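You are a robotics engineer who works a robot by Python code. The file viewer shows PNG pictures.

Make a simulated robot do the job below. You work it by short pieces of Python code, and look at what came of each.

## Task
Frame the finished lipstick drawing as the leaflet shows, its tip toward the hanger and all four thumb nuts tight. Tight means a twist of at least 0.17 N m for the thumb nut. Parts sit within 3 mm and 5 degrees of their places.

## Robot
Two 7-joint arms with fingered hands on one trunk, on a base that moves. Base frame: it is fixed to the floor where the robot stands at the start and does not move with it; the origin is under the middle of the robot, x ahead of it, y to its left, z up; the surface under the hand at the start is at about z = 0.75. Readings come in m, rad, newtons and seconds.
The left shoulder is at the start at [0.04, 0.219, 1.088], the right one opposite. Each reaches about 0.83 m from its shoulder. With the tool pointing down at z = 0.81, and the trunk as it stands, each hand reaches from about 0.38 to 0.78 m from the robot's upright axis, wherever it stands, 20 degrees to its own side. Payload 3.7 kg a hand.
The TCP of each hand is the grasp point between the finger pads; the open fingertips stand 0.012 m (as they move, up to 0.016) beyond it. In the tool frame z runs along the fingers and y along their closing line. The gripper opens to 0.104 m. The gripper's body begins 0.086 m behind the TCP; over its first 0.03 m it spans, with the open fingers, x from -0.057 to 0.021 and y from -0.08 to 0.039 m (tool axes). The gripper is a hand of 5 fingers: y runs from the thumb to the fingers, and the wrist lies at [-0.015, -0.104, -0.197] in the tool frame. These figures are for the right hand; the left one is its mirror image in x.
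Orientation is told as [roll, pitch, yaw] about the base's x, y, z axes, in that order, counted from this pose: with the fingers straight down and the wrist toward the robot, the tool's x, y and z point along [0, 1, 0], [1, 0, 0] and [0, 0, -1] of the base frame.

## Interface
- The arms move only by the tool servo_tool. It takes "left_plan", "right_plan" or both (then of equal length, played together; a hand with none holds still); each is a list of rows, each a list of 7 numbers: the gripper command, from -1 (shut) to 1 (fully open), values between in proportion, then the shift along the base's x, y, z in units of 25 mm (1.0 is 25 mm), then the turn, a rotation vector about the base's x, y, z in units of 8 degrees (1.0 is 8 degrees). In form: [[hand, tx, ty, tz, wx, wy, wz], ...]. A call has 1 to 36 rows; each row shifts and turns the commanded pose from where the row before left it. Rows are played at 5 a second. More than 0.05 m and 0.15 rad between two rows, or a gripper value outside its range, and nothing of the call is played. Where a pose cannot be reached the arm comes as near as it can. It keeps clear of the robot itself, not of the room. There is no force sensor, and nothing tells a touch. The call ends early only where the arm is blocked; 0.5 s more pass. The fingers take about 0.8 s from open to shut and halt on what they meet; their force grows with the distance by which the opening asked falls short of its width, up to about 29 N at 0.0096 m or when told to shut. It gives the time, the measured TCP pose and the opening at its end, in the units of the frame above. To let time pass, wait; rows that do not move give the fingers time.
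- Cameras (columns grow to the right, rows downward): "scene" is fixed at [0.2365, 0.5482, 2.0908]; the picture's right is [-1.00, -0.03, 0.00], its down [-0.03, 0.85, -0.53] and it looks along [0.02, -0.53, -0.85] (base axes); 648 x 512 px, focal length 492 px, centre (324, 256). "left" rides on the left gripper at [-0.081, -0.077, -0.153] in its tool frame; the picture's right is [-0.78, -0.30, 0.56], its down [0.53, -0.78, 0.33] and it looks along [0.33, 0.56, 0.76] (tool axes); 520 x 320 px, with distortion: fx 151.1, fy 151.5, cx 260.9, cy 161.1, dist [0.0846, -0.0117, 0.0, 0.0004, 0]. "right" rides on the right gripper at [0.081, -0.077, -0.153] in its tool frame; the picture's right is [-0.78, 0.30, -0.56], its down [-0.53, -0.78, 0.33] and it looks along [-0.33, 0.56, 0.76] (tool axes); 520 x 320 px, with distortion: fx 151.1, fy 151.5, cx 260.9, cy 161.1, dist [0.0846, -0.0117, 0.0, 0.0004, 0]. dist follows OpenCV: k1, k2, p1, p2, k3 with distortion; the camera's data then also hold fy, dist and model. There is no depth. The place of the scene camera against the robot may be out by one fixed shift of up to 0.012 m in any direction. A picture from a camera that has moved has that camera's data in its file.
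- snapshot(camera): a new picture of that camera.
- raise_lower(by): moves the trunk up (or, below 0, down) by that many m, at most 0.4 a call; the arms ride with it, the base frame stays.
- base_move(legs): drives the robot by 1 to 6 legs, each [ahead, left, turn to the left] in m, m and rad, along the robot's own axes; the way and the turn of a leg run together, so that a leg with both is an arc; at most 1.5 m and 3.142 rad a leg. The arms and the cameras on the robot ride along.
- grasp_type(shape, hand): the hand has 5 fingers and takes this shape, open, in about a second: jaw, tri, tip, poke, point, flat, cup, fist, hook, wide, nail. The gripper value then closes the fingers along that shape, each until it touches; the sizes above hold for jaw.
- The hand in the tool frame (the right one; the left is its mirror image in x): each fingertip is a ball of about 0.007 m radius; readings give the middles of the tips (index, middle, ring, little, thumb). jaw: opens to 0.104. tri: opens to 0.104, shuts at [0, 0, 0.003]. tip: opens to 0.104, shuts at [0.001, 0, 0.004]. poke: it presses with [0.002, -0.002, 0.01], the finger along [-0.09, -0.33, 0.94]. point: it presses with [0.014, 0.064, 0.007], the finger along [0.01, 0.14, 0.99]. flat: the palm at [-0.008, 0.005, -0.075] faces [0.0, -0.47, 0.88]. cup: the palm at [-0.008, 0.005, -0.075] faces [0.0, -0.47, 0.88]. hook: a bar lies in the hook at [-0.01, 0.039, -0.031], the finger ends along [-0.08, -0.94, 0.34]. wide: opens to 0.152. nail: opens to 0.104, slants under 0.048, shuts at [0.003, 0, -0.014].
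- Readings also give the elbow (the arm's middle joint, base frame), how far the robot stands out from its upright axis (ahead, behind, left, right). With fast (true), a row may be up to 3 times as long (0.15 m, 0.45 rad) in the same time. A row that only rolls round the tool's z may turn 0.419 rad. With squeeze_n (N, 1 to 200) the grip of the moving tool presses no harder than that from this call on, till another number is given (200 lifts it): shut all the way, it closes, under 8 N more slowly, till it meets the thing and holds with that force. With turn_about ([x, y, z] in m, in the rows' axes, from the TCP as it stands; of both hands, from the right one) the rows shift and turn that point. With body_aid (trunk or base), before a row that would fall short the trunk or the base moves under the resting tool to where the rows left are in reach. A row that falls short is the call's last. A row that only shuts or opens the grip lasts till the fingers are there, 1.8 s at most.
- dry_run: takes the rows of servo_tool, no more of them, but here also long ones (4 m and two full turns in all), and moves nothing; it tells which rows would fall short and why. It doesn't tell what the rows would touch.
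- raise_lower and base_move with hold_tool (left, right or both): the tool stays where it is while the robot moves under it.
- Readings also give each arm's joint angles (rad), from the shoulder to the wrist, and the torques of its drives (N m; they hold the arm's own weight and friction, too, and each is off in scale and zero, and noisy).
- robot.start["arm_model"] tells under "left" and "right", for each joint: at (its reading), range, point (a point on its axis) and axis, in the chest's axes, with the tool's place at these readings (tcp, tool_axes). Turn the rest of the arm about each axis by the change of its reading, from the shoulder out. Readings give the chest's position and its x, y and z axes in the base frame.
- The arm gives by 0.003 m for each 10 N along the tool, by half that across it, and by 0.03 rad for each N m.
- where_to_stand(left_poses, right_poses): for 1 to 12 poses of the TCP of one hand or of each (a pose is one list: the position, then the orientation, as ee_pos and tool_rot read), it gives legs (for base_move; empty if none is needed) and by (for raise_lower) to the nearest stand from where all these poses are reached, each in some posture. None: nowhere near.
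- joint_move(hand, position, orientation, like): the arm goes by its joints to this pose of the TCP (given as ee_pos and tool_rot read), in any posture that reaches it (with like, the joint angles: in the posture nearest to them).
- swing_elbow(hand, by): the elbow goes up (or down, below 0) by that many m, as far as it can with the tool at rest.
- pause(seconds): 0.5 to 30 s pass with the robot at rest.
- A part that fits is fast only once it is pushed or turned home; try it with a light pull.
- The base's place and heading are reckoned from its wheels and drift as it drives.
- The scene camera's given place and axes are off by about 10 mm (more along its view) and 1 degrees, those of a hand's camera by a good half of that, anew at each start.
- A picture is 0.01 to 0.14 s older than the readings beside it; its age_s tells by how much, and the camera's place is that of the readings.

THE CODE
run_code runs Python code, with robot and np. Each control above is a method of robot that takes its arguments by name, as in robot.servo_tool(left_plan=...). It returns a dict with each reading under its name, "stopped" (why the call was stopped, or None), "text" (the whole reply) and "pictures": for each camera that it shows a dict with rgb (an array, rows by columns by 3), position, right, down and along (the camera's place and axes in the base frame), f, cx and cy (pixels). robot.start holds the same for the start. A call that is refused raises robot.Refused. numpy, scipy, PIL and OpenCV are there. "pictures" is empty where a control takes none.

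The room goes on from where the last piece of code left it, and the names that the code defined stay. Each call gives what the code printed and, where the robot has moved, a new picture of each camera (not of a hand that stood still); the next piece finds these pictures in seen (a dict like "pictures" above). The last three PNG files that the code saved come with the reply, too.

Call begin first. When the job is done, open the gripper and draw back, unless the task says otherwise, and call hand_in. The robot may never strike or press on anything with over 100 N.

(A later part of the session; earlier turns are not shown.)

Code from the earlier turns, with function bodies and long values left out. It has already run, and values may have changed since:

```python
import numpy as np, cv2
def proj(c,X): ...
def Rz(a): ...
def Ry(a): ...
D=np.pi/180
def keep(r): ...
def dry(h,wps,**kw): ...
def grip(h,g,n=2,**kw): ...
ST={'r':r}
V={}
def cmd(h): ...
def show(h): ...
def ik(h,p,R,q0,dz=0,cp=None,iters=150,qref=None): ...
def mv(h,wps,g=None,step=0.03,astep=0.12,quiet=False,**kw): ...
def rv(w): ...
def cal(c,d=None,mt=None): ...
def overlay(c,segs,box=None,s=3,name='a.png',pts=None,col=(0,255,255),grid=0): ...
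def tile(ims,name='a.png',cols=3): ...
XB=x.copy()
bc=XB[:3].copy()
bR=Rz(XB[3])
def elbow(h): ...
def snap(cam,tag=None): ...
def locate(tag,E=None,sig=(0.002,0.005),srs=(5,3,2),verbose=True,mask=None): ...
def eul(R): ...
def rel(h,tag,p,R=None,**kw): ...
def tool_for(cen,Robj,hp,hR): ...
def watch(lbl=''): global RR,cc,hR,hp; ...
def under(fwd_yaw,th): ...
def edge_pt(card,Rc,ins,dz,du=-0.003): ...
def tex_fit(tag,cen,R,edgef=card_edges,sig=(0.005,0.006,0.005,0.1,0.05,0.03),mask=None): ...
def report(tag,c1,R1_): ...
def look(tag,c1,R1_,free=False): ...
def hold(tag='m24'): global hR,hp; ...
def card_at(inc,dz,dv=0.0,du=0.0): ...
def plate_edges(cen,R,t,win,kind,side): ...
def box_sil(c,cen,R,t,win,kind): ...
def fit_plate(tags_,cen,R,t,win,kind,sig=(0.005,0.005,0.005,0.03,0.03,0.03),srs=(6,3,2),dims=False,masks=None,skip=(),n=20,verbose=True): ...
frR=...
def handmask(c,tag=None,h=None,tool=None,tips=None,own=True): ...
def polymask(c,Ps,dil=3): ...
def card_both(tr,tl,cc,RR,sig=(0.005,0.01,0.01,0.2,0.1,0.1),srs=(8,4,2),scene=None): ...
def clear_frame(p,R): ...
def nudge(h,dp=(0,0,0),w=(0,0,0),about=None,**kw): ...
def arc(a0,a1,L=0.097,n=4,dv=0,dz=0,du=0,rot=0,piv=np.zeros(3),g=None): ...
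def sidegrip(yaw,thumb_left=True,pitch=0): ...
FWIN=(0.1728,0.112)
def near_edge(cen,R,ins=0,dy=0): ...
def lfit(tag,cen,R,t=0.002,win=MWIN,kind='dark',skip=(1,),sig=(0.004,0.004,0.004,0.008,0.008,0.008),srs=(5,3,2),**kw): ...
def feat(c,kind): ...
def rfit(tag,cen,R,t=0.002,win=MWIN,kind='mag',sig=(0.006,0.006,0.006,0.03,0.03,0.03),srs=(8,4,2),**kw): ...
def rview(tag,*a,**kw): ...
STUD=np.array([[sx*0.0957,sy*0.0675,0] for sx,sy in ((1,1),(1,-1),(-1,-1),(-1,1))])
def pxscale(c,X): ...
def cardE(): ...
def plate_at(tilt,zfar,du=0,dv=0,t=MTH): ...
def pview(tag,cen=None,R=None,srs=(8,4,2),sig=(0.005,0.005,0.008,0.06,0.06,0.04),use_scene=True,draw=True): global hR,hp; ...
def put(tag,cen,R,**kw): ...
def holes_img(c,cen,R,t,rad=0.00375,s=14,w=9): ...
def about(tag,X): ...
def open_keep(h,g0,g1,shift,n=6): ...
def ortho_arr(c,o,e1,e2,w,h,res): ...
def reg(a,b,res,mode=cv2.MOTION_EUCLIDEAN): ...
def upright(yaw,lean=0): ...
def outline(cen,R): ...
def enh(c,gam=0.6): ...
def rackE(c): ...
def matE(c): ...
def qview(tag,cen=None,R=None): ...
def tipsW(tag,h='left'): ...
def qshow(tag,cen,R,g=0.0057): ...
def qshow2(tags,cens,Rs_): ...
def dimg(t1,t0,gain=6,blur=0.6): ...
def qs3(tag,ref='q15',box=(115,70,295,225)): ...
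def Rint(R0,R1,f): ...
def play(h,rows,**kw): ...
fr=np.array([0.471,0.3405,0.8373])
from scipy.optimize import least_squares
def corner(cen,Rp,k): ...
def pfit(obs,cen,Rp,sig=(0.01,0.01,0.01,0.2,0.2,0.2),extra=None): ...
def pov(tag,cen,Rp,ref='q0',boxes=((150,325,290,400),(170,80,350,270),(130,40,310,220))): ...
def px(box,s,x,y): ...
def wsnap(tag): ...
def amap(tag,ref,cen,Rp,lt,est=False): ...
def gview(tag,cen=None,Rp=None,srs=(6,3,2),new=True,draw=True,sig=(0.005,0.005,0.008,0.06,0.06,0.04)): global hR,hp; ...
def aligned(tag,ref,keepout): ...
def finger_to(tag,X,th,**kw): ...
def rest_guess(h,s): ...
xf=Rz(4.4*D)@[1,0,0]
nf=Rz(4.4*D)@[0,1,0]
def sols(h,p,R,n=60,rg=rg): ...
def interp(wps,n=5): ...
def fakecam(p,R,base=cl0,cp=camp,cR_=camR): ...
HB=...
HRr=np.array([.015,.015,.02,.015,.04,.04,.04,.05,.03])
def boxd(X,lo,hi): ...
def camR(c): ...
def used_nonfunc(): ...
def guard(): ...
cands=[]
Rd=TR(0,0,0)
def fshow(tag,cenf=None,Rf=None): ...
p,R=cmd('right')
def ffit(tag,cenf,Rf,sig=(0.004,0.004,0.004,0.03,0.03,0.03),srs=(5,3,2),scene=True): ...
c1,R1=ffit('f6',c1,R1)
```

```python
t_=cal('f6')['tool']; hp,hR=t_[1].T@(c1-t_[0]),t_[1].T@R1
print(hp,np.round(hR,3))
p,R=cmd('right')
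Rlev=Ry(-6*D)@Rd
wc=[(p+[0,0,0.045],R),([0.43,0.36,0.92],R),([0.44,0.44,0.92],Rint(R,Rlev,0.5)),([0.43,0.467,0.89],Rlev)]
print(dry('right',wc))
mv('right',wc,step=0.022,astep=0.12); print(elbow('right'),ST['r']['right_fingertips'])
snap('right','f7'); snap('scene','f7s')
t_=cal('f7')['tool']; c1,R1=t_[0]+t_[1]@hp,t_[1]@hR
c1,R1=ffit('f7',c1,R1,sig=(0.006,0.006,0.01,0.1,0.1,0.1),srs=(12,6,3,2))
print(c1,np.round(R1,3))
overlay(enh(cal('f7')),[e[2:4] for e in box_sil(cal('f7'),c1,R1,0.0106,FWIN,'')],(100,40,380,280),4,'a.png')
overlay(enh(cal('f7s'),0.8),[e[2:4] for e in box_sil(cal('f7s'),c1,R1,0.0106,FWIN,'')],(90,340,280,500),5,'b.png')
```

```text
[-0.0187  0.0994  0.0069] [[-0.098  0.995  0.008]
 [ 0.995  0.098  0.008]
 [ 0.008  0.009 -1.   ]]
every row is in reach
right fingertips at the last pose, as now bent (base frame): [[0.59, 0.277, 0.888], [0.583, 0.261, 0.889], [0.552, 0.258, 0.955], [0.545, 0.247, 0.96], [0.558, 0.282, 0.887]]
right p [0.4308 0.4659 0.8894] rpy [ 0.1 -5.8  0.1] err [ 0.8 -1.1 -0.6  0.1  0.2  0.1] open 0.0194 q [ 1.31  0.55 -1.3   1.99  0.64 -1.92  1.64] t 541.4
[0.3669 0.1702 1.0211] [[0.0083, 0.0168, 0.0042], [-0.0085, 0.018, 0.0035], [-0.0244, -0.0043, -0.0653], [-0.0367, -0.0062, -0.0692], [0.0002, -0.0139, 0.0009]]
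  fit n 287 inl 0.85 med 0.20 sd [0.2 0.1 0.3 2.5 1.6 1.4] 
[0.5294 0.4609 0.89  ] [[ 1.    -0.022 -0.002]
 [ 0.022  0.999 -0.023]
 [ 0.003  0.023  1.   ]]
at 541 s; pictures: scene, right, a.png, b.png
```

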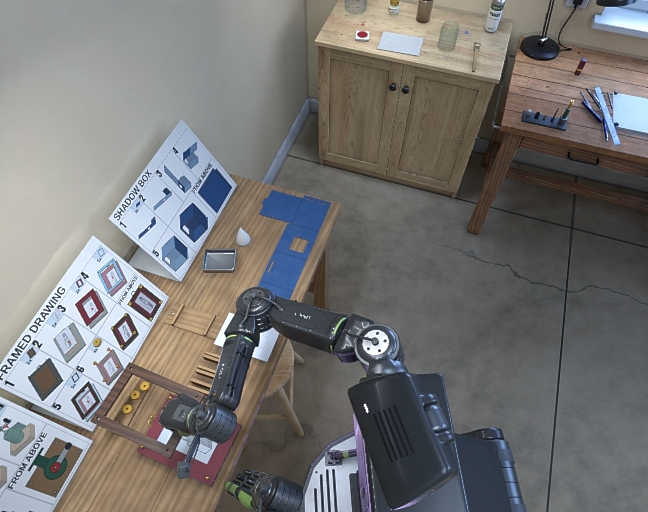

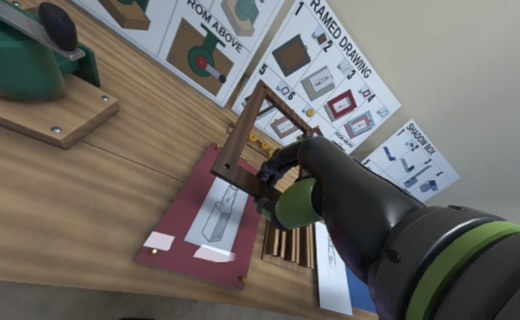

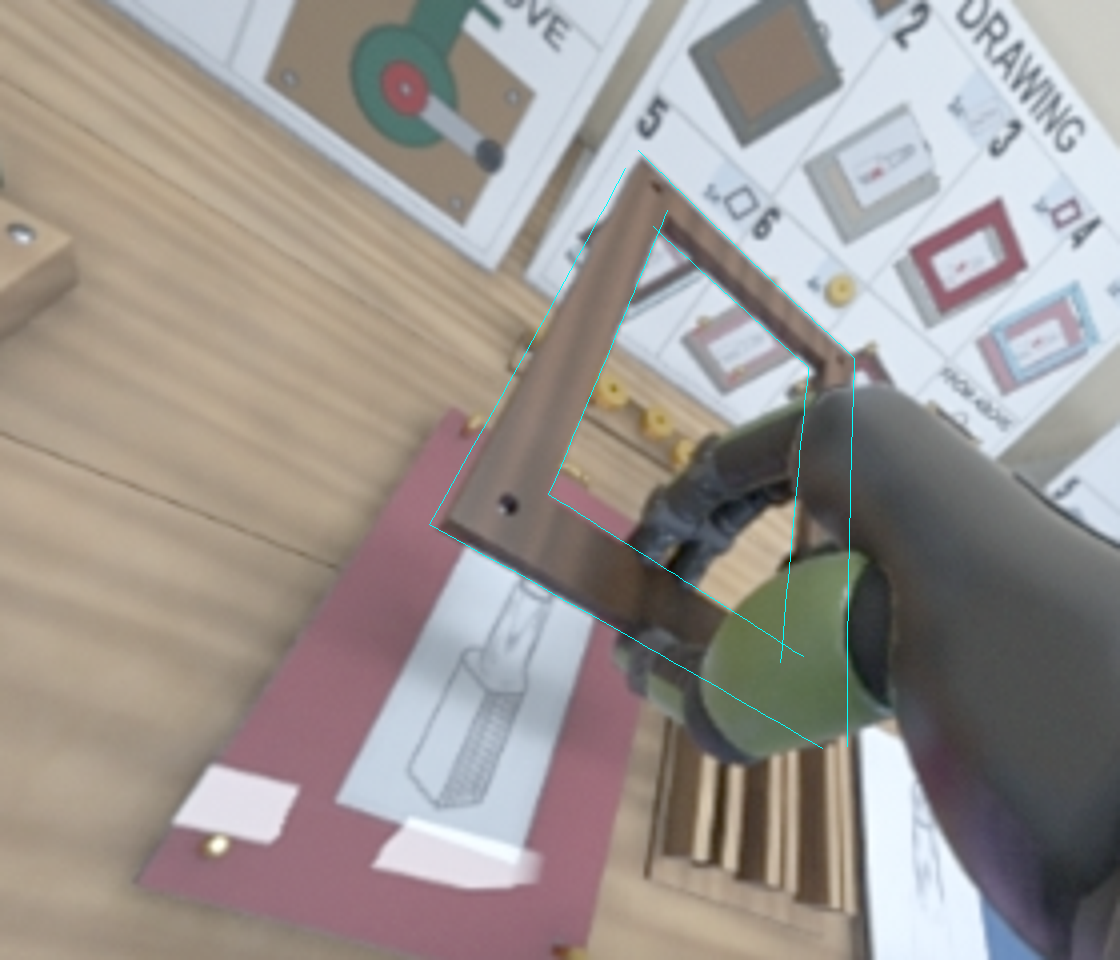

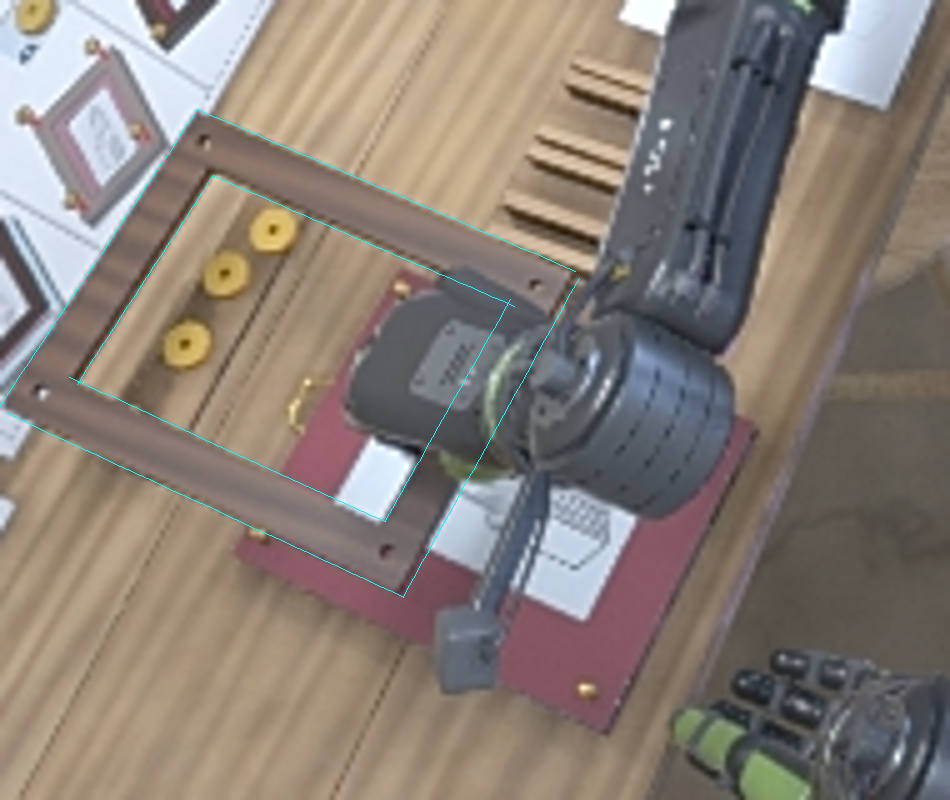

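```python
t_=cal('f7')['tool']; hp,hR=t_[1].T@(c1-t_[0]),t_[1].T@R1
FT=0.0106
print(dry('left',[([0.25,0.66,0.90],under(-10,25))]))
mv('left',[([0.25,0.66,0.90],under(-10,25))],step=0.035); print(elbow('left'))
def fput(tag,cenf,Rf,**kw):
    p1,R1_=tool_for(cenf,Rf,hp,hR); kw.setdefault('step',0.005); kw.setdefault('astep',0.03); return rel('right',tag,p1,R1_,**kw)
c2,R2=plate_at(0,0.055,t=FT)
fput('f7',c2,R2,step=0.02); print(elbow('right'),ST['r']['right_fingertips'])
def fview(tag,new=True,draw=True,srs=(6,3,2)):
    global hp,hR
    if new: snap('right',tag); snap('scene',tag+'s')
    c=cal(tag); t_=c['tool']; cf,Rf=t_[0]+t_[1]@hp,t_[1]@hR
    cf,Rf=ffit(tag,cf,Rf,sig=(0.006,0.006,0.01,0.1,0.1,0.1),srs=srs)
    hp,hR=t_[1].T@(cf-t_[0]),t_[1].T@Rf
    Hh=(cf+(STUD-[0,0,FT/2])@Rf.T-bc)@bR-STUD
    print('   rot',eul(bR.T@Rf),'holes-studs FL,FR,NR,NL',np.round(Hh*1000,1).tolist())
    if draw:
        overlay(enh(c),[e[2:4] for e in box_sil(c,cf,Rf,FT,FWIN,'')+matE(c)],(150,60,350,260),5,'a.png')
        tile(holes_img(enh(c),cf,Rf,FT,rad=0.0033)+holes_img(enh(cal(tag+'s'),0.8),cf,Rf,FT,rad=0.0033),'b.png',4)
    return cf,Rf
cf,Rf=fview('f8')
overlay(enh(cal('f8s'),0.8),[e[2:4] for e in box_sil(cal('f8s'),cf,Rf,FT,FWIN,'')],(120,370,270,500),7,'c.png')
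```

```text
every row is in reach
left fingertips at the last pose, as now bent (base frame): [[0.48, 0.527, 0.89], [0.471, 0.512, 0.889], [0.459, 0.501, 0.89], [0.442, 0.494, 0.894], [0.482, 0.518, 0.905]]
left p [0.2515 0.6595 0.8991] rpy [  0.7  65.2 170.9] err [ 1.5 -0.5 -0.9 -0.3 -0.1  0.3] open 0.0018 q [ 1.61  0.98 -1.66  2.34  1.2  -1.15 -2.34] t 543.3
[-0.0847  0.8806  1.0925]
right p [0.3432 0.4723 0.8269] rpy [-1.1 -5.8 -0.3] err [ 0.  -1.8  0.4  0.2  0.   0. ] open 0.0196 q [ 1.48  0.42 -1.75  2.12  0.77 -1.88  2.14] t 545.6
[0.3699 0.2134 1.0602] [[0.0081, 0.0187, 0.0046], [-0.0083, 0.0179, 0.0032], [-0.0244, -0.0043, -0.0653], [-0.0367, -0.0062, -0.0692], [0.0002, -0.0139, 0.0009]]
  fit n 187 inl 0.86 med 0.16 sd [0.2 0.1 0.3 2.9 1.8 1.5] 
   rot [ 0.07  0.07 -1.31] holes-studs FL,FR,NR,NL [[0.8, -4.9, 54.9], [-2.3, -4.9, 54.7], [-2.2, -0.5, 55.0], [0.8, -0.5, 55.1]]
at 546 s; pictures: scene, right, left, a.png, b.png, c.png
```

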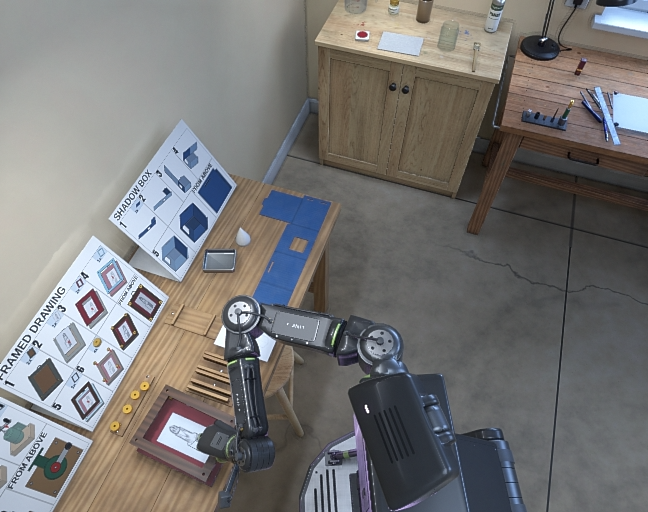

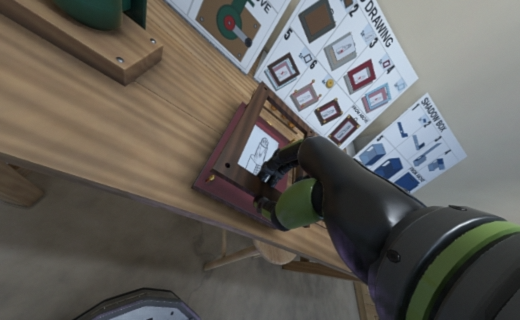

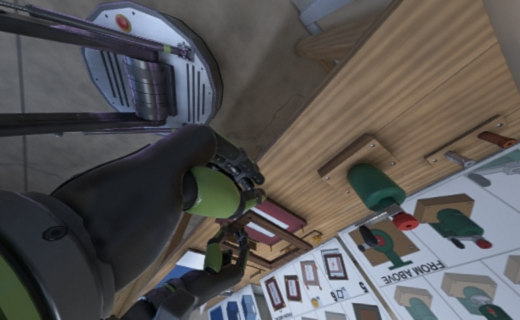

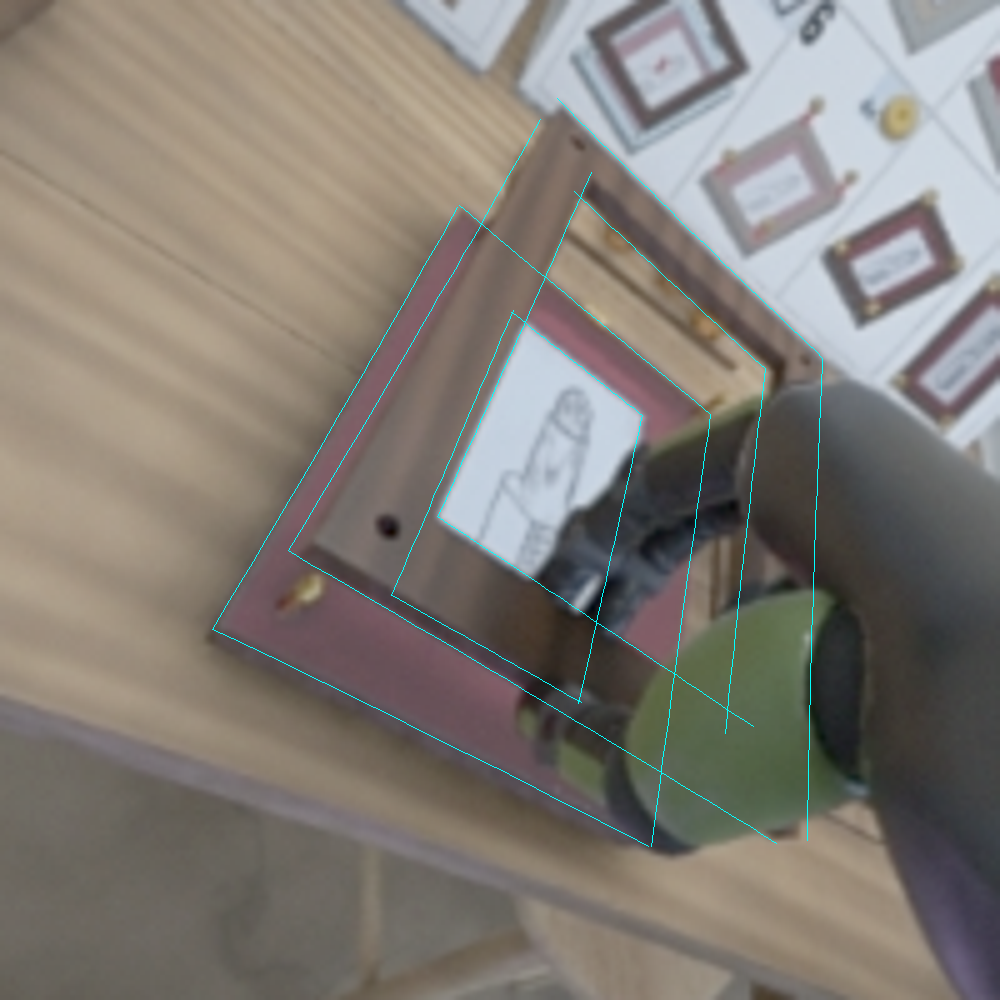

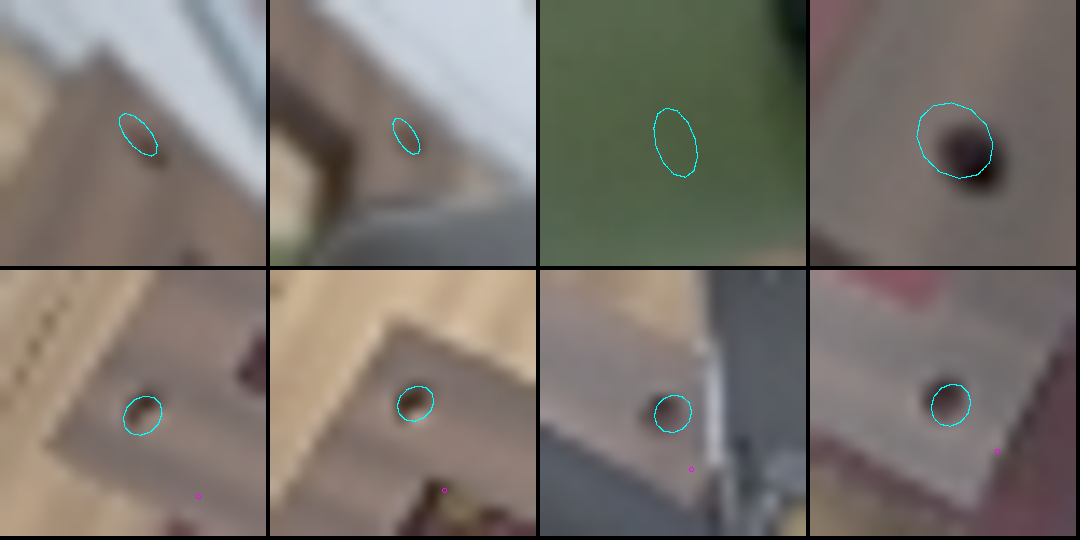

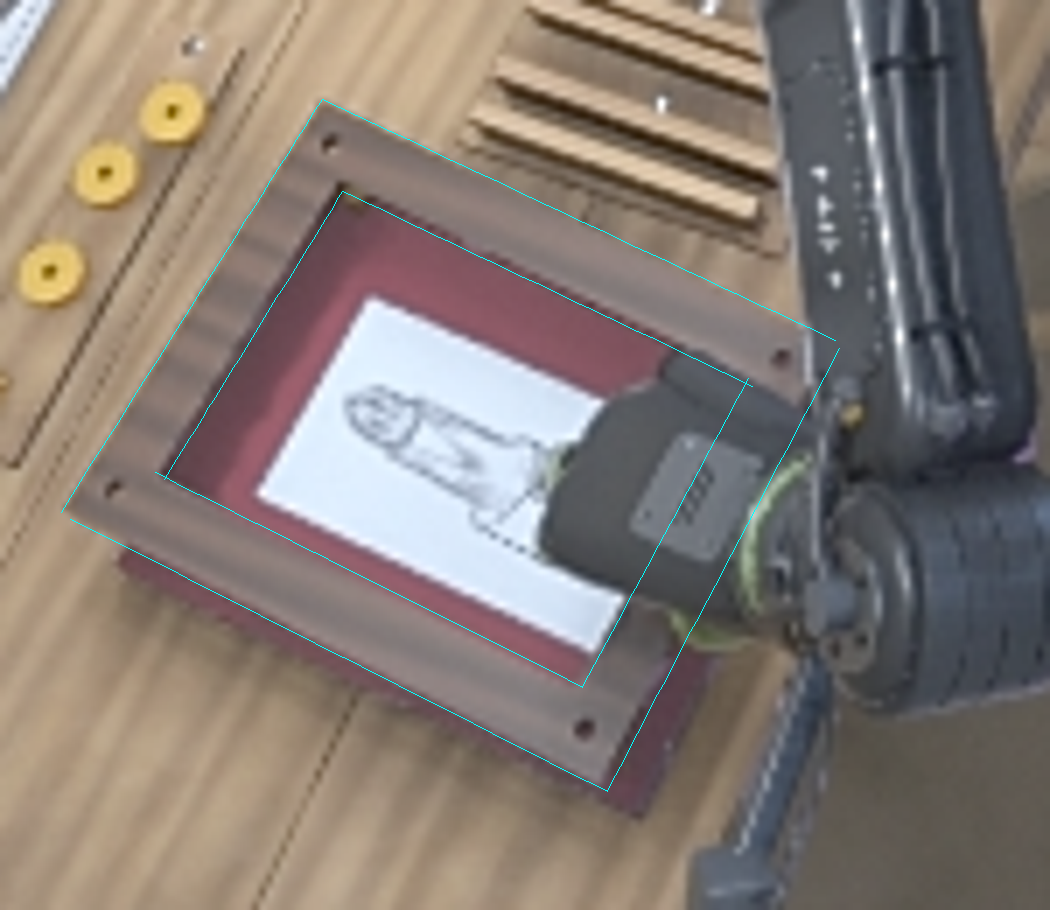

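```python
def blob(c,uv,w=4,it=3):
    g=c['rgb'].astype(float).mean(2); uv=np.array(uv,float)
    for _ in range(it):
        i,j=int(round(uv[1])),int(round(uv[0])); P_=g[i-w-1:i+w+2,j-w-1:j+w+2]
        yy,xx=np.mgrid[i-w-1:i+w+2,j-w-1:j+w+2]; rr=np.hypot(xx-uv[0],yy-uv[1])
        bg=np.median(P_[(rr>w*0.7)&(rr<w+1)]); dk=np.maximum(bg-P_,0)*(rr<w*0.85); dk=np.maximum(dk-0.25*dk.max(),0)
        uv=np.array([(dk*xx).sum(),(dk*yy).sum()])/max(dk.sum(),1e-6)
    return uv,dk.max()
def framemask(c,cf,Rf):
    m=None
    a,b=XB[4]/2,XB[5]/2; a2,b2=FWIN[0]/2,FWIN[1]/2
    for (x0,x1,y0,y1) in ((-a,a,b2,b),(-a,a,-b,-b2),(-a,-a2,-b,b),(a2,a,-b,b)):
        for z_ in (-FT/2,FT/2):
            k=polymask(c,np.array([cf+Rf@[x_,y_,z_] for x_,y_ in ((x0,y0),(x1,y0),(x1,y1),(x0,y1))]),dil=4); m=k if m is None else m|k
    return m
def hview(tag,new=True,loc=True):
    global hp,hR
    if new: snap('right',tag); snap('scene',tag+'s')
    c=cal(tag); t_=c['tool']; cf,Rf=t_[0]+t_[1]@hp,t_[1]@hR
    if loc:
        _=locate(tag,E=matE(c),sig=(0.002,0.004),mask=handmask(c,tag)|framemask(c,cf,Rf))
    c=cal(tag); t_=c['tool']; cf,Rf=t_[0]+t_[1]@hp,t_[1]@hR; cs1=cal(tag+'s')
    ob=[]
    for cam,ids,ws,sg in ((c,(0,3),(3,5),0.3),(cs1,(0,1,2,3),(3,3,3,3),0.3)):
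        for i,w in zip(ids,ws):
            uv,dk=blob(cam,proj(cam,cf+Rf@(STUD[i]+[0,0,FT/2]))[0],w)
            if dk>8: ob.append((cam,i,uv,sg))
    sig=np.array([0.004,0.004,0.002,0.02,0.02,0.04])
    def res(z):
        c2_,R2_=cf+z[:3],rv(z[3:])@Rf
        return np.r_[np.concatenate([(proj(cam,c2_+R2_@(STUD[i]+[0,0,FT/2]))[0]-uv)/sg for cam,i,uv,sg in ob]),z/sig]
    s=least_squares(res,np.zeros(6),x_scale=sig,loss='soft_l1'); print('   res px',np.round(s.fun[:-6]*0.3,1))
    cf,Rf=cf+s.x[:3],rv(s.x[3:])@Rf
    hp,hR=t_[1].T@(cf-t_[0]),t_[1].T@Rf
    Hh=(cf+(STUD-[0,0,FT/2])@Rf.T-bc)@bR-STUD
    print('   rot',eul(bR.T@Rf),'holes-studs FL,FR,NR,NL',np.round(Hh*1000,1).tolist(),'bar in tool',np.round(1000*t_[1].T@(cf-Rf[:,0]*0.0974-t_[0]),1))
    overlay(enh(c),[e[2:4] for e in box_sil(c,cf,Rf,FT,FWIN,'')+matE(c)],(150,60,350,260),5,'a.png',pts=proj(c,bc+(STUD+[0,0,0.0254])@bR.T))
    tile(holes_img(enh(c),cf,Rf,FT,rad=0.0033)+holes_img(enh(cs1,0.8),cf,Rf,FT,rad=0.0033),'b.png',4)
    return cf,Rf
cf,Rf=hview('f8',new=False)
```

```text
fit n 41 inl 0.93 med 0.23 sd [0.3 0.4 1.  3.7 3.5 2.6]
   f8 d mm [-2.2  1.5 -0.2] deg [-0.06 -0.15 -0.02]
   res px [-0.2 -0.1 -0.1 -0.6  0.   0.1  0.1 -0.3  0.7 -0.3  0.7 -0. ]
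   rot [ 0.2  -1.25 -1.12] holes-studs FL,FR,NR,NL [[3.0, -6.2, 52.5], [0.4, -6.2, 52.0], [0.5, -2.4, 47.8], [3.1, -2.5, 48.3]] bar in tool [-11.    5.1   7.9]
at 546 s; pictures: a.png, b.png
```

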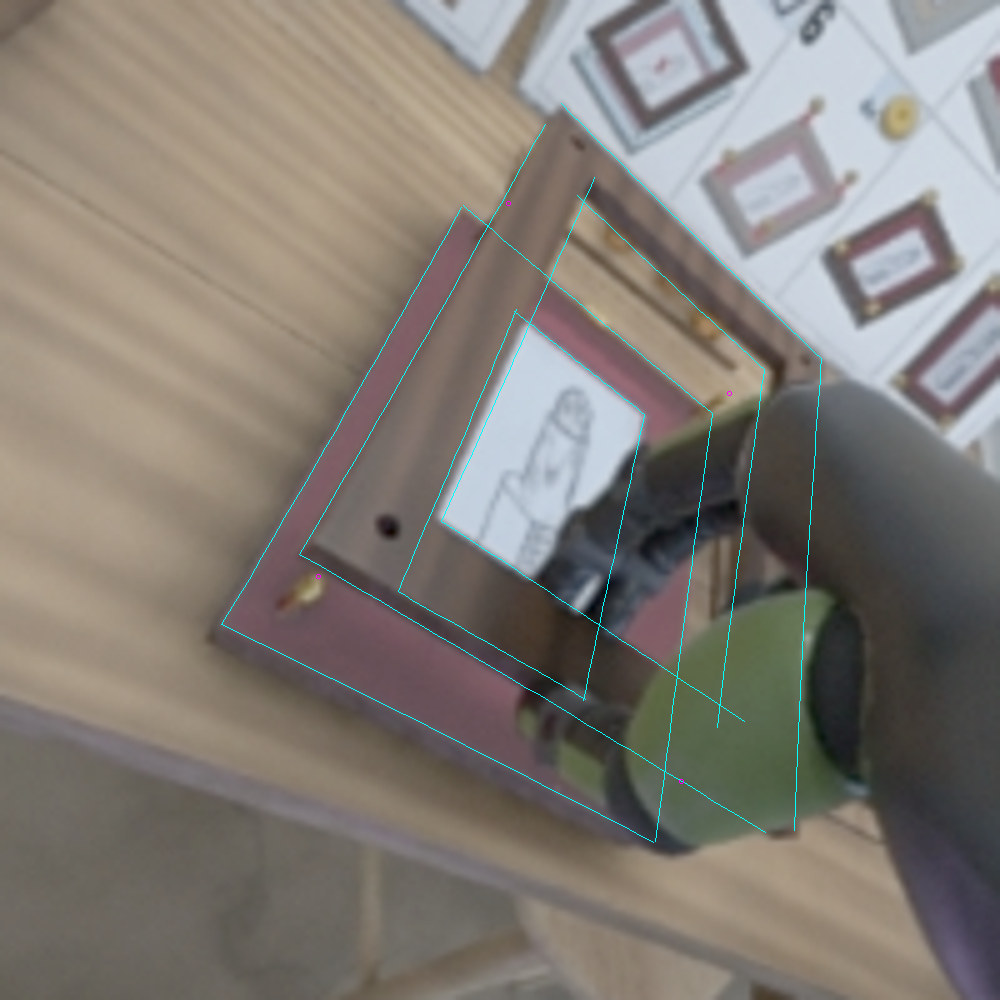

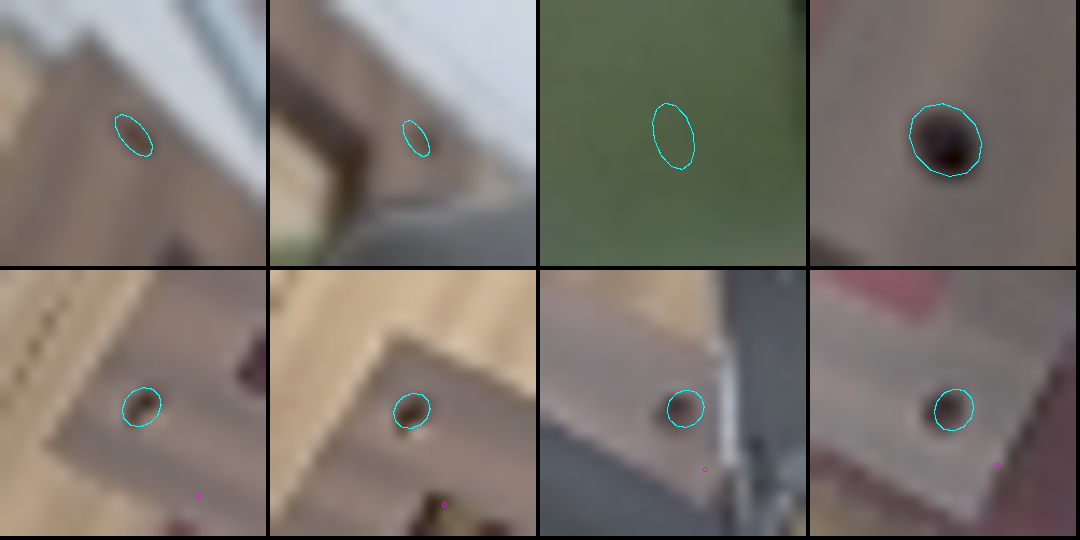

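```python
pvl,Rvl=cands[1][4],cands[1][5]; print(pvl,np.round(Rvl,2))
p,R=cmd('left')
wl=[(np.array([0.33,0.66,0.98]),Rint(R,Rvl,0.4)),(np.array([0.42,0.65,0.99]),Rint(R,Rvl,0.85)),(pvl,Rvl)]
qq=np.array(ST['r']['left_joint angles'])
for p_,R_ in interp([(p,R)]+wl,3):
    X=p_+HB@R_.T; qq,ep,er,el=ik('left',p_,R_,qq)
    print(np.round(p_,2),round((boxd(X,[0.40,0.675,0.7],[0.54,0.83,0.875])-HRr).min(),3),round((boxd(X,[0.2,0.4,0.75],[0.32,0.585,1.08])-HRr).min(),3),np.round(el,2),round(ep,3))
print(dry('left',wl))
```

```text
[0.4685 0.6405 0.9802] [[-0.01 -0.39  0.92]
 [-0.6  -0.74 -0.31]
 [ 0.8  -0.56 -0.23]]
[0.28 0.66 0.93] 0.115 0.022 [-0.08  0.88  1.09] 0.0
[0.3  0.66 0.95] 0.106 0.02 [-0.06  0.88  1.08] 0.0
[0.33 0.66 0.98] 0.108 0.019 [-0.04  0.87  1.06] 0.0
[0.36 0.66 0.98] 0.099 0.015 [-0.02  0.86  1.04] 0.0
[0.39 0.65 0.99] 0.098 0.017 [0.   0.84 1.01] 0.0
[0.42 0.65 0.99] 0.094 0.035 [0.02 0.82 0.99] 0.0
[0.44 0.65 0.99] 0.092 0.035 [0.04 0.81 0.98] 0.0
[0.45 0.64 0.98] 0.091 0.039 [0.05 0.8  0.98] 0.0
[0.47 0.64 0.98] 0.091 0.046 [0.06 0.79 0.98] 0.0
every row is in reach
left fingertips at the last pose, as now bent (base frame): [[0.672, 0.419, 0.969], [0.668, 0.409, 0.982], [0.661, 0.403, 0.995], [0.648, 0.401, 1.009], [0.681, 0.426, 0.983]]
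at 546 s; pictures: scene
```

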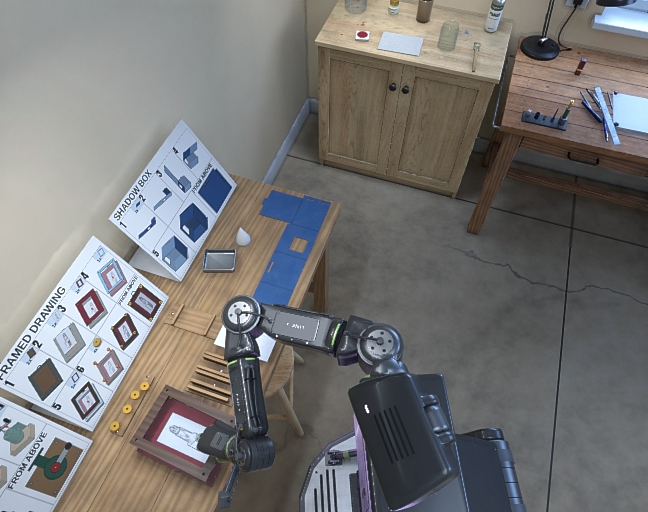

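```python
wl=[(np.array([0.33,0.675,0.98]),Rint(R,Rvl,0.4)),(np.array([0.42,0.665,0.985]),Rint(R,Rvl,0.85)),(pvl+[0,0.005,-0.01],Rvl)]
mv('left',wl,step=0.03,astep=0.13); print(elbow('left'),ST['r']['right_fingertips'])
snap('left','f9l'); snap('right','f9'); snap('scene','f9s')
cl=cal('f9l'); uv=proj(cl,bc)[0].astype(int); print(uv)
bx=(uv[0]-70,uv[1]-60,uv[0]+70,uv[1]+60)
a=overlay(enh(cl),[],bx,7,None); b=overlay(enh(cl),[e[2:4] for e in box_sil(cl,cf,Rf,FT,FWIN,'')+matE(cl)],bx,7,None,pts=proj(cl,bc+(STUD+[0,0,0.0254])@bR.T))
tile([a,b],'a.png',2)
```

```text
left p [0.471  0.6438 0.9695] rpy [  74.4   33.6 -117.8] err [ 2.5 -1.7 -0.7 -0.3 -0.2 -0.2] open 0.0018 q [ 1.42  0.53 -1.32  1.28  2.15 -0.94 -2.85] t 548.1
[0.0423 0.8262 1.053 ] [[0.0105, 0.0166, 0.0022], [-0.0088, 0.0166, 0.0025], [-0.0244, -0.0043, -0.0653], [-0.0367, -0.0062, -0.0692], [-0.0004, -0.0146, 0.0019]]
[264  87]
at 548 s; pictures: scene, left, a.png
```

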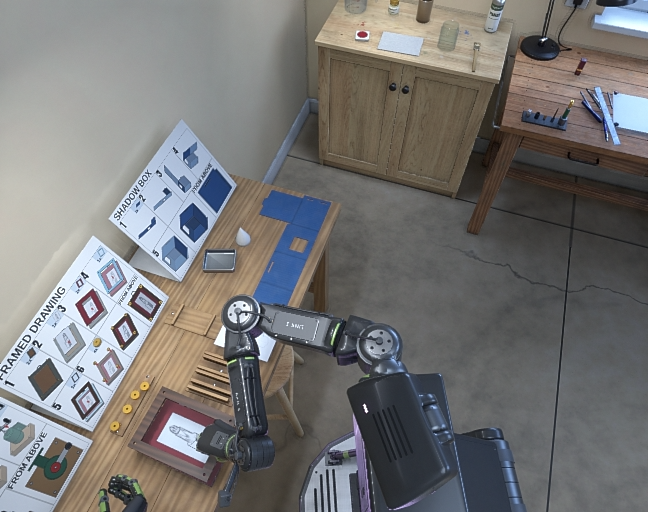

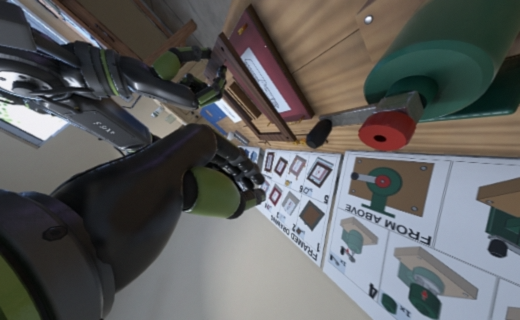

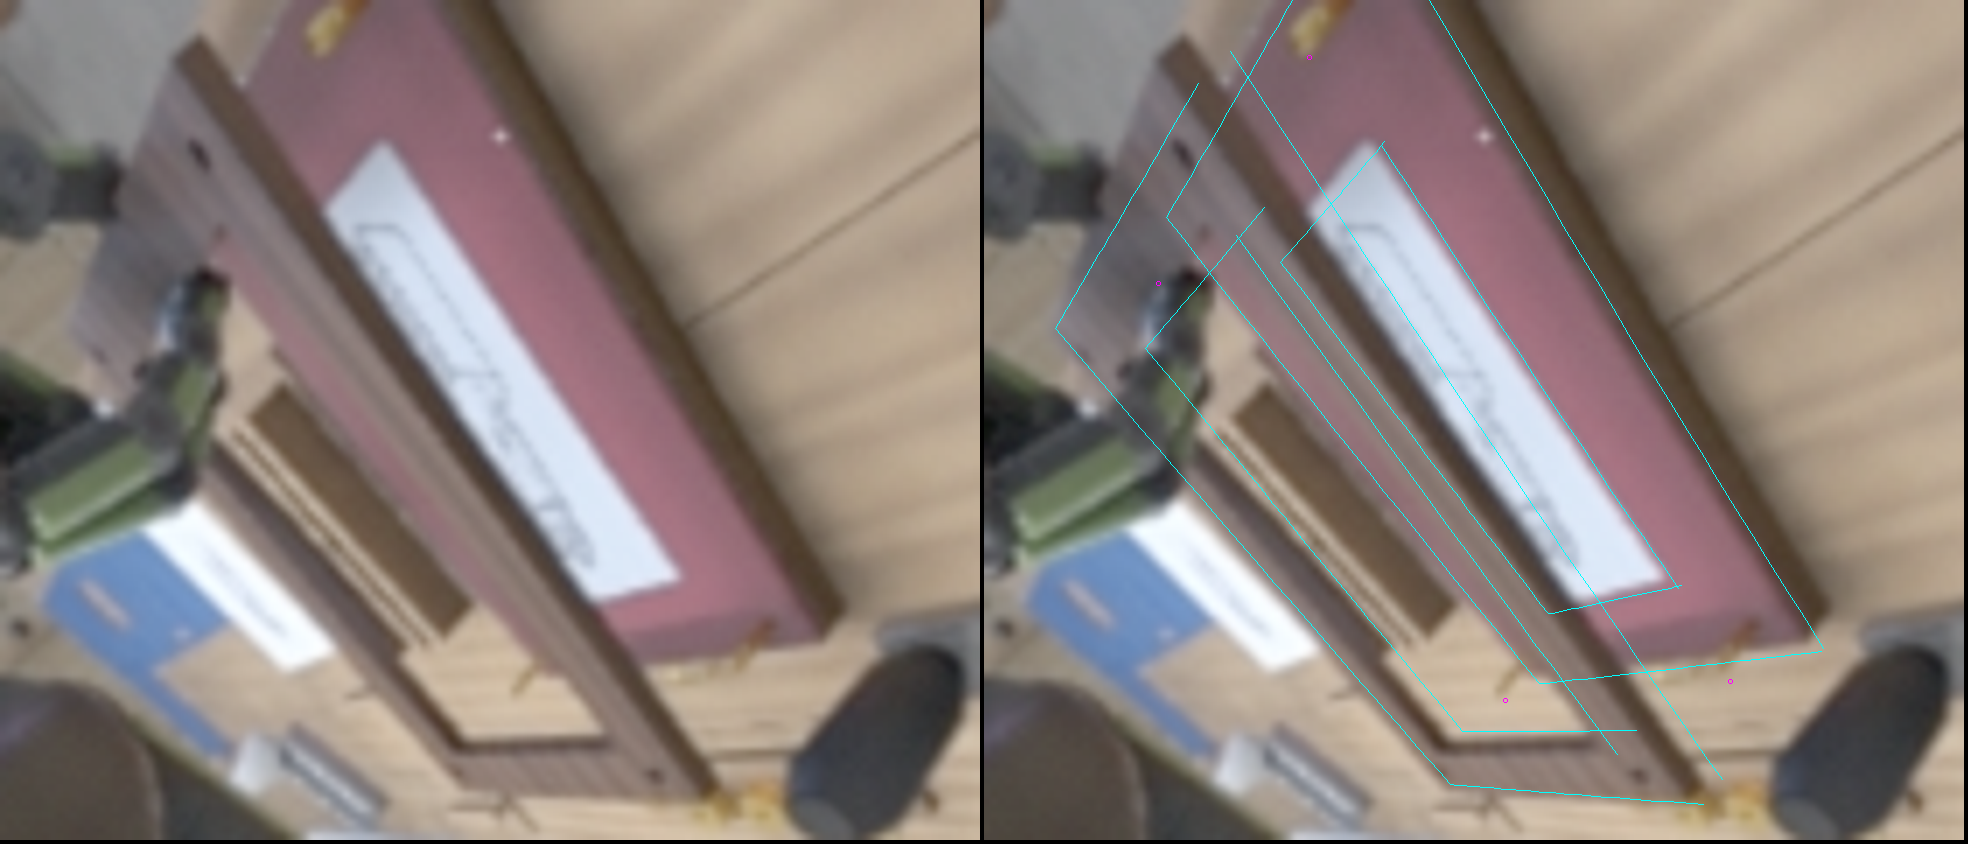

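```python
cl=cal('f9l')
# rough frame pose from the left picture for masking
def hole_obs(cams_,cf,Rf):
    ob=[]
    for cam,ids,ws,sg in cams_:
        for i,w in zip(ids,ws):
            uv,dk=blob(cam,proj(cam,cf+Rf@(STUD[i]+[0,0,FT/2]))[0],w)
            if dk>8: ob.append((cam,i,uv,sg))
    return ob
cf0,Rf0=plate_at(0,0.055,t=FT,dv=-0.003)
mkl=handmask(cl,'f9l')|framemask(cl,cf0,Rf0)
_=locate('f9l',E=matE(cl),sig=(0.004,0.008),srs=(6,4,2),mask=mkl); cl=cal('f9l')
cs1=cal('f9s'); t_=cal('f9')['tool']
cf,Rf=fit_plate([cl,cs1],cf0,Rf0,FT,FWIN,'dark',masks=[handmask(cl,'f9l')|handmask(cl,'f9','right',t_),handmask(cs1,'f9','right',t_)],sig=(0.006,0.006,0.01,0.1,0.1,0.1),srs=(6,3,2),n=30)
Hh=(cf+(STUD-[0,0,FT/2])@Rf.T-bc)@bR-STUD; print(eul(bR.T@Rf),np.round(Hh*1000,1).tolist())
bx=(205,10,335,155)
b=overlay(enh(cl),[e[2:4] for e in box_sil(cl,cf,Rf,FT,FWIN,'')+matE(cl)],bx,7,'a.png',pts=proj(cl,bc+(STUD+[0,0,0.0254])@bR.T))
tile(holes_img(enh(cl),cf,Rf,FT,rad=0.0033)+holes_img(enh(cs1,0.8),cf,Rf,FT,rad=0.0033)+holes_img(enh(cal('f9'),0.8),cf,Rf,FT,rad=0.0033),'b.png',4)
```

```text
fit n 66 inl 0.98 med 0.13 sd [1.6 1.  0.9 5.1 4.2 4.9]
   f9l d mm [ 3.1  4.6 -0.6] deg [-0.35 -0.08  0.04]
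  fit n 252 inl 0.78 med 0.22 sd [0.1 0.2 0.1 1.5 2.  2. ] 
[ 0.88 -2.13  0.85] [[-0.6, 3.4, 60.9], [1.5, 3.4, 58.8], [1.7, 0.6, 51.7], [-0.4, 0.5, 53.7]]
at 548 s; pictures: a.png, b.png
```

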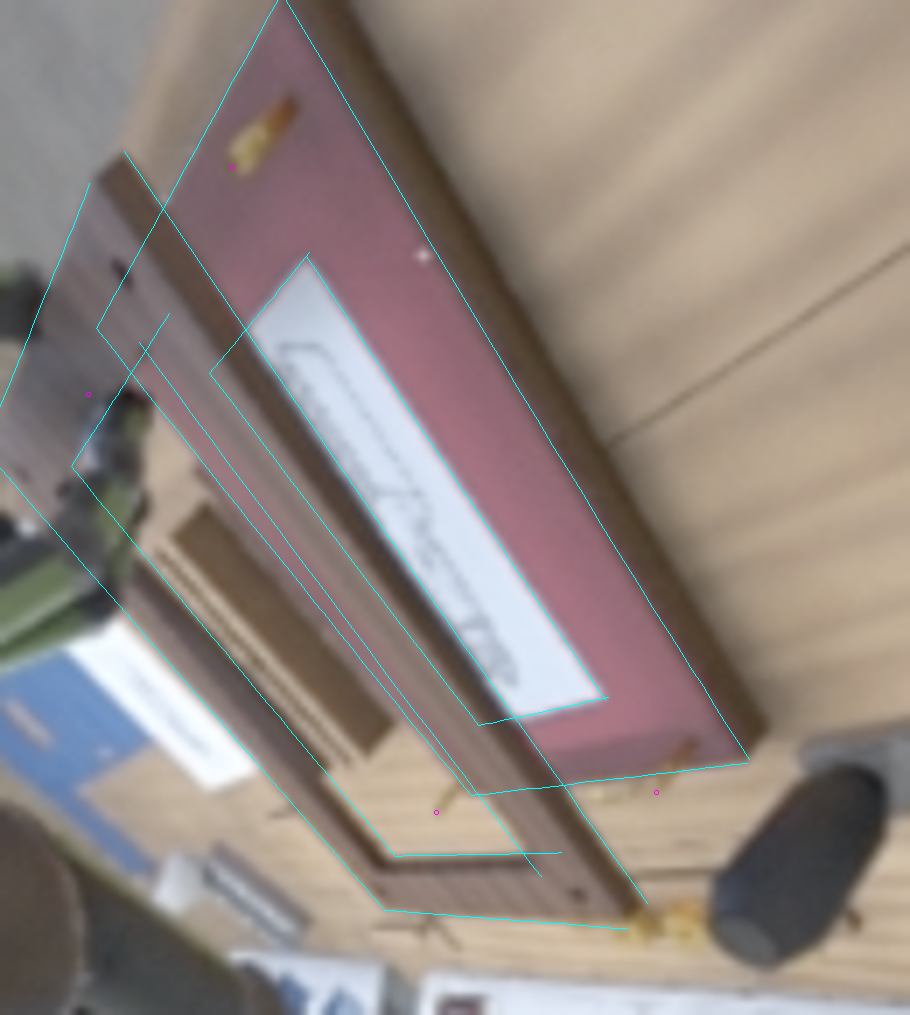

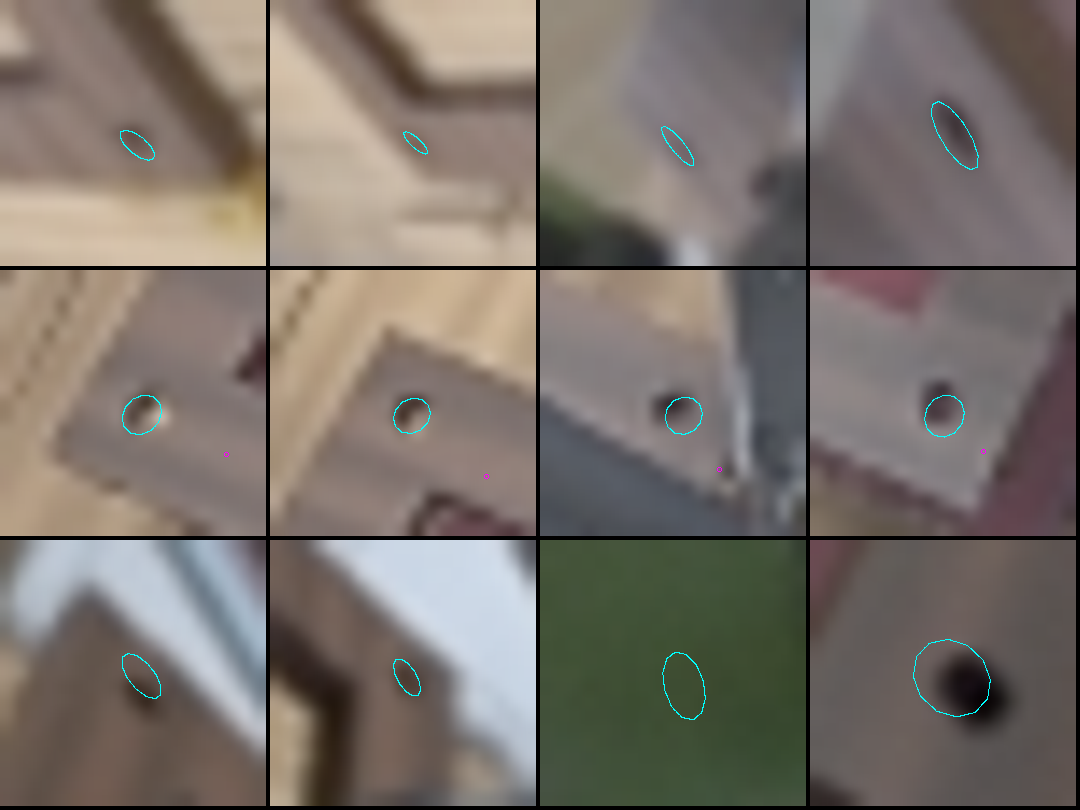

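```python
DLV=np.array(V['f9l']['d']); DRO=np.array(V['f8']['d'])
def tview(tag,new=True,guess=None,draw=True,loc=True):
    global hp,hR
    if new: snap('right',tag); snap('scene',tag+'s'); snap('left',tag+'l')
    V[tag+'l']['d']=DLV.copy(); V[tag]['d']=DRO.copy()
    c=cal(tag); t_=c['tool']; cl=cal(tag+'l'); cs1=cal(tag+'s')
    cf,Rf=(t_[0]+t_[1]@hp,t_[1]@hR) if guess is None else guess
    cf,Rf=fit_plate([cl,cs1],cf,Rf,FT,FWIN,'dark',masks=[handmask(cl,tag+'l')|handmask(cl,tag,'right',t_),handmask(cs1,tag,'right',t_)],sig=(0.004,0.004,0.006,0.05,0.05,0.05),srs=(4,3,2),n=30)
    He=(cf+(STUD-[0,0,FT/2])@Rf.T-bc)@bR-STUD; print('   edges:',eul(bR.T@Rf),np.round(He*1000,1).tolist())
    ob=hole_obs(((c,(0,3),(3,5),0.5),(cs1,(0,1,2,3),(3,3,3,3),0.4),(cl,(0,3),(3,3),0.3)),cf,Rf)
    sig=np.array([0.001,0.001,0.001,0.01,0.007,0.007])
    def res(z):
        c2_,R2_=cf+z[:3],rv(z[3:])@Rf
        return np.r_[np.concatenate([(proj(cam,c2_+R2_@(STUD[i]+[0,0,FT/2]))[0]-uv)/sg for cam,i,uv,sg in ob]+[np.zeros(0)]),z/sig]
    s=least_squares(res,np.zeros(6),x_scale=sig,loss='soft_l1'); print('   res',[(o[0]['cam'][0],o[1]) for o in ob],np.round(s.fun[:-6],1))
    cf,Rf=cf+s.x[:3],rv(s.x[3:])@Rf
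    hp,hR=t_[1].T@(cf-t_[0]),t_[1].T@Rf
    Hh=(cf+(STUD-[0,0,FT/2])@Rf.T-bc)@bR-STUD
    print('   all  :',eul(bR.T@Rf),np.round(Hh*1000,1).tolist(),'bar in tool',np.round(1000*t_[1].T@(cf-Rf[:,0]*0.0974-t_[0]),1))
    if draw:
        a=overlay(enh(cl),[],(205,5,335,150),6,None); b=overlay(enh(c),[],(170,70,330,250),5,None,pts=proj(c,bc+(STUD+[0,0,0.0254])@bR.T)); tile([a,b],'a.png',2)
        tile(holes_img(enh(cl),cf,Rf,FT,rad=0.0033)+holes_img(enh(cs1,0.8),cf,Rf,FT,rad=0.0033)+holes_img(enh(c,0.8),cf,Rf,FT,rad=0.0033),'b.png',4)
    return cf,Rf
cf,Rf=tview('f9',new=False,guess=(cf,Rf),draw=False)
def near_at(tilt,znear,du=0,dv=0,yaw=0):
    """near holes (underside) over the near studs; tilt<0: far end up"""
    Rk=bR@Rz(yaw*D)@Ry(tilt*D); nh=bc+bR@[-0.0957+du,dv,znear]; return nh-Rk@[-0.0957,0,-FT/2],Rk
fput('f9',*near_at(-3,0.031),step=0.006); print(ST['r']['right_fingertips'])
cf,Rf=tview('f10')
```

```text
fit n 248 inl 0.79 med 0.21 sd [0.2 0.2 0.1 1.5 2.1 2. ] 
   edges: [ 0.86 -2.21  0.97] [[-0.9, 3.5, 61.0], [1.5, 3.5, 58.9], [1.7, 0.3, 51.6], [-0.7, 0.3, 53.6]]
   res [('r', 0), ('r', 3), ('s', 0), ('s', 1), ('s', 2), ('s', 3), ('l', 0), ('l', 3)] [ 0.9 -1.4  1.3 -1.2  1.2  1.4  0.6  0.6  2.7  0.1  2.5  1.4  0.6  0.1  0.4  0.2]
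   all  : [ 0.16 -2.29  1.1 ] [[-0.9, 2.7, 59.8], [1.7, 2.7, 59.4], [1.9, -1.0, 51.8], [-0.7, -1.0, 52.1]] bar in tool [-9.7  3.4  4.1]
right p [0.3431 0.4746 0.8052] rpy [-1.1 -6.5 -1.2] err [ 0.4 -0.6 -0.3  0.3  0.1  0.1] open 0.0195 q [ 1.54  0.37 -1.89  2.09  0.8  -1.81  2.25] t 549.3
[[0.0068, 0.0169, 0.0034], [-0.0091, 0.0155, 0.003], [-0.0244, -0.0043, -0.0653], [-0.0367, -0.0062, -0.0692], [0.003, -0.0156, 0.0021]]
  fit n 213 inl 0.49 med 0.72 sd [0.2 0.2 0.2 3.4 3.7 3. ] 
   edges: [ 1.37 -1.4  -2.21] [[0.8, -0.2, 42.9], [-4.4, -0.1, 39.7], [-4.2, 7.3, 35.1], [1.0, 7.2, 38.3]]
Traceback (most recent call last):
  File "code168", line 30, in <module>
    cf,Rf=tview('f10')
          ~~~~~^^^^^^^
  File "code168", line 11, in tview
    ob=hole_obs(((c,(0,3),(3,5),0.5),(cs1,(0,1,2,3),(3,3,3,3),0.4),(cl,(0,3),(3,3),0.3)),cf,Rf)
  File "code167", line 8, in hole_obs
    uv,dk=blob(cam,proj(cam,cf+Rf@(STUD[i]+[0,0,FT/2]))[0],w)
          ~~~~^^^^^^^^^^^^^^^^^^^^^^^^^^^^^^^^^^^^^^^^^^^^^^^
  File "code164", line 7, in blob
    bg=np.median(P_[(rr>w*0.7)&(rr<w+1)]); dk=np.maximum(bg-P_,0)*(rr<w*0.85); dk=np.maximum(dk-0.25*dk.max(),0)
                 ~~^^^^^^^^^^^^^^^^^^^^^
IndexError: boolean index did not match indexed array along axis 0; size of axis is 0 but size of corresponding boolean axis is 9
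at 549 s; pictures: scene, right
```

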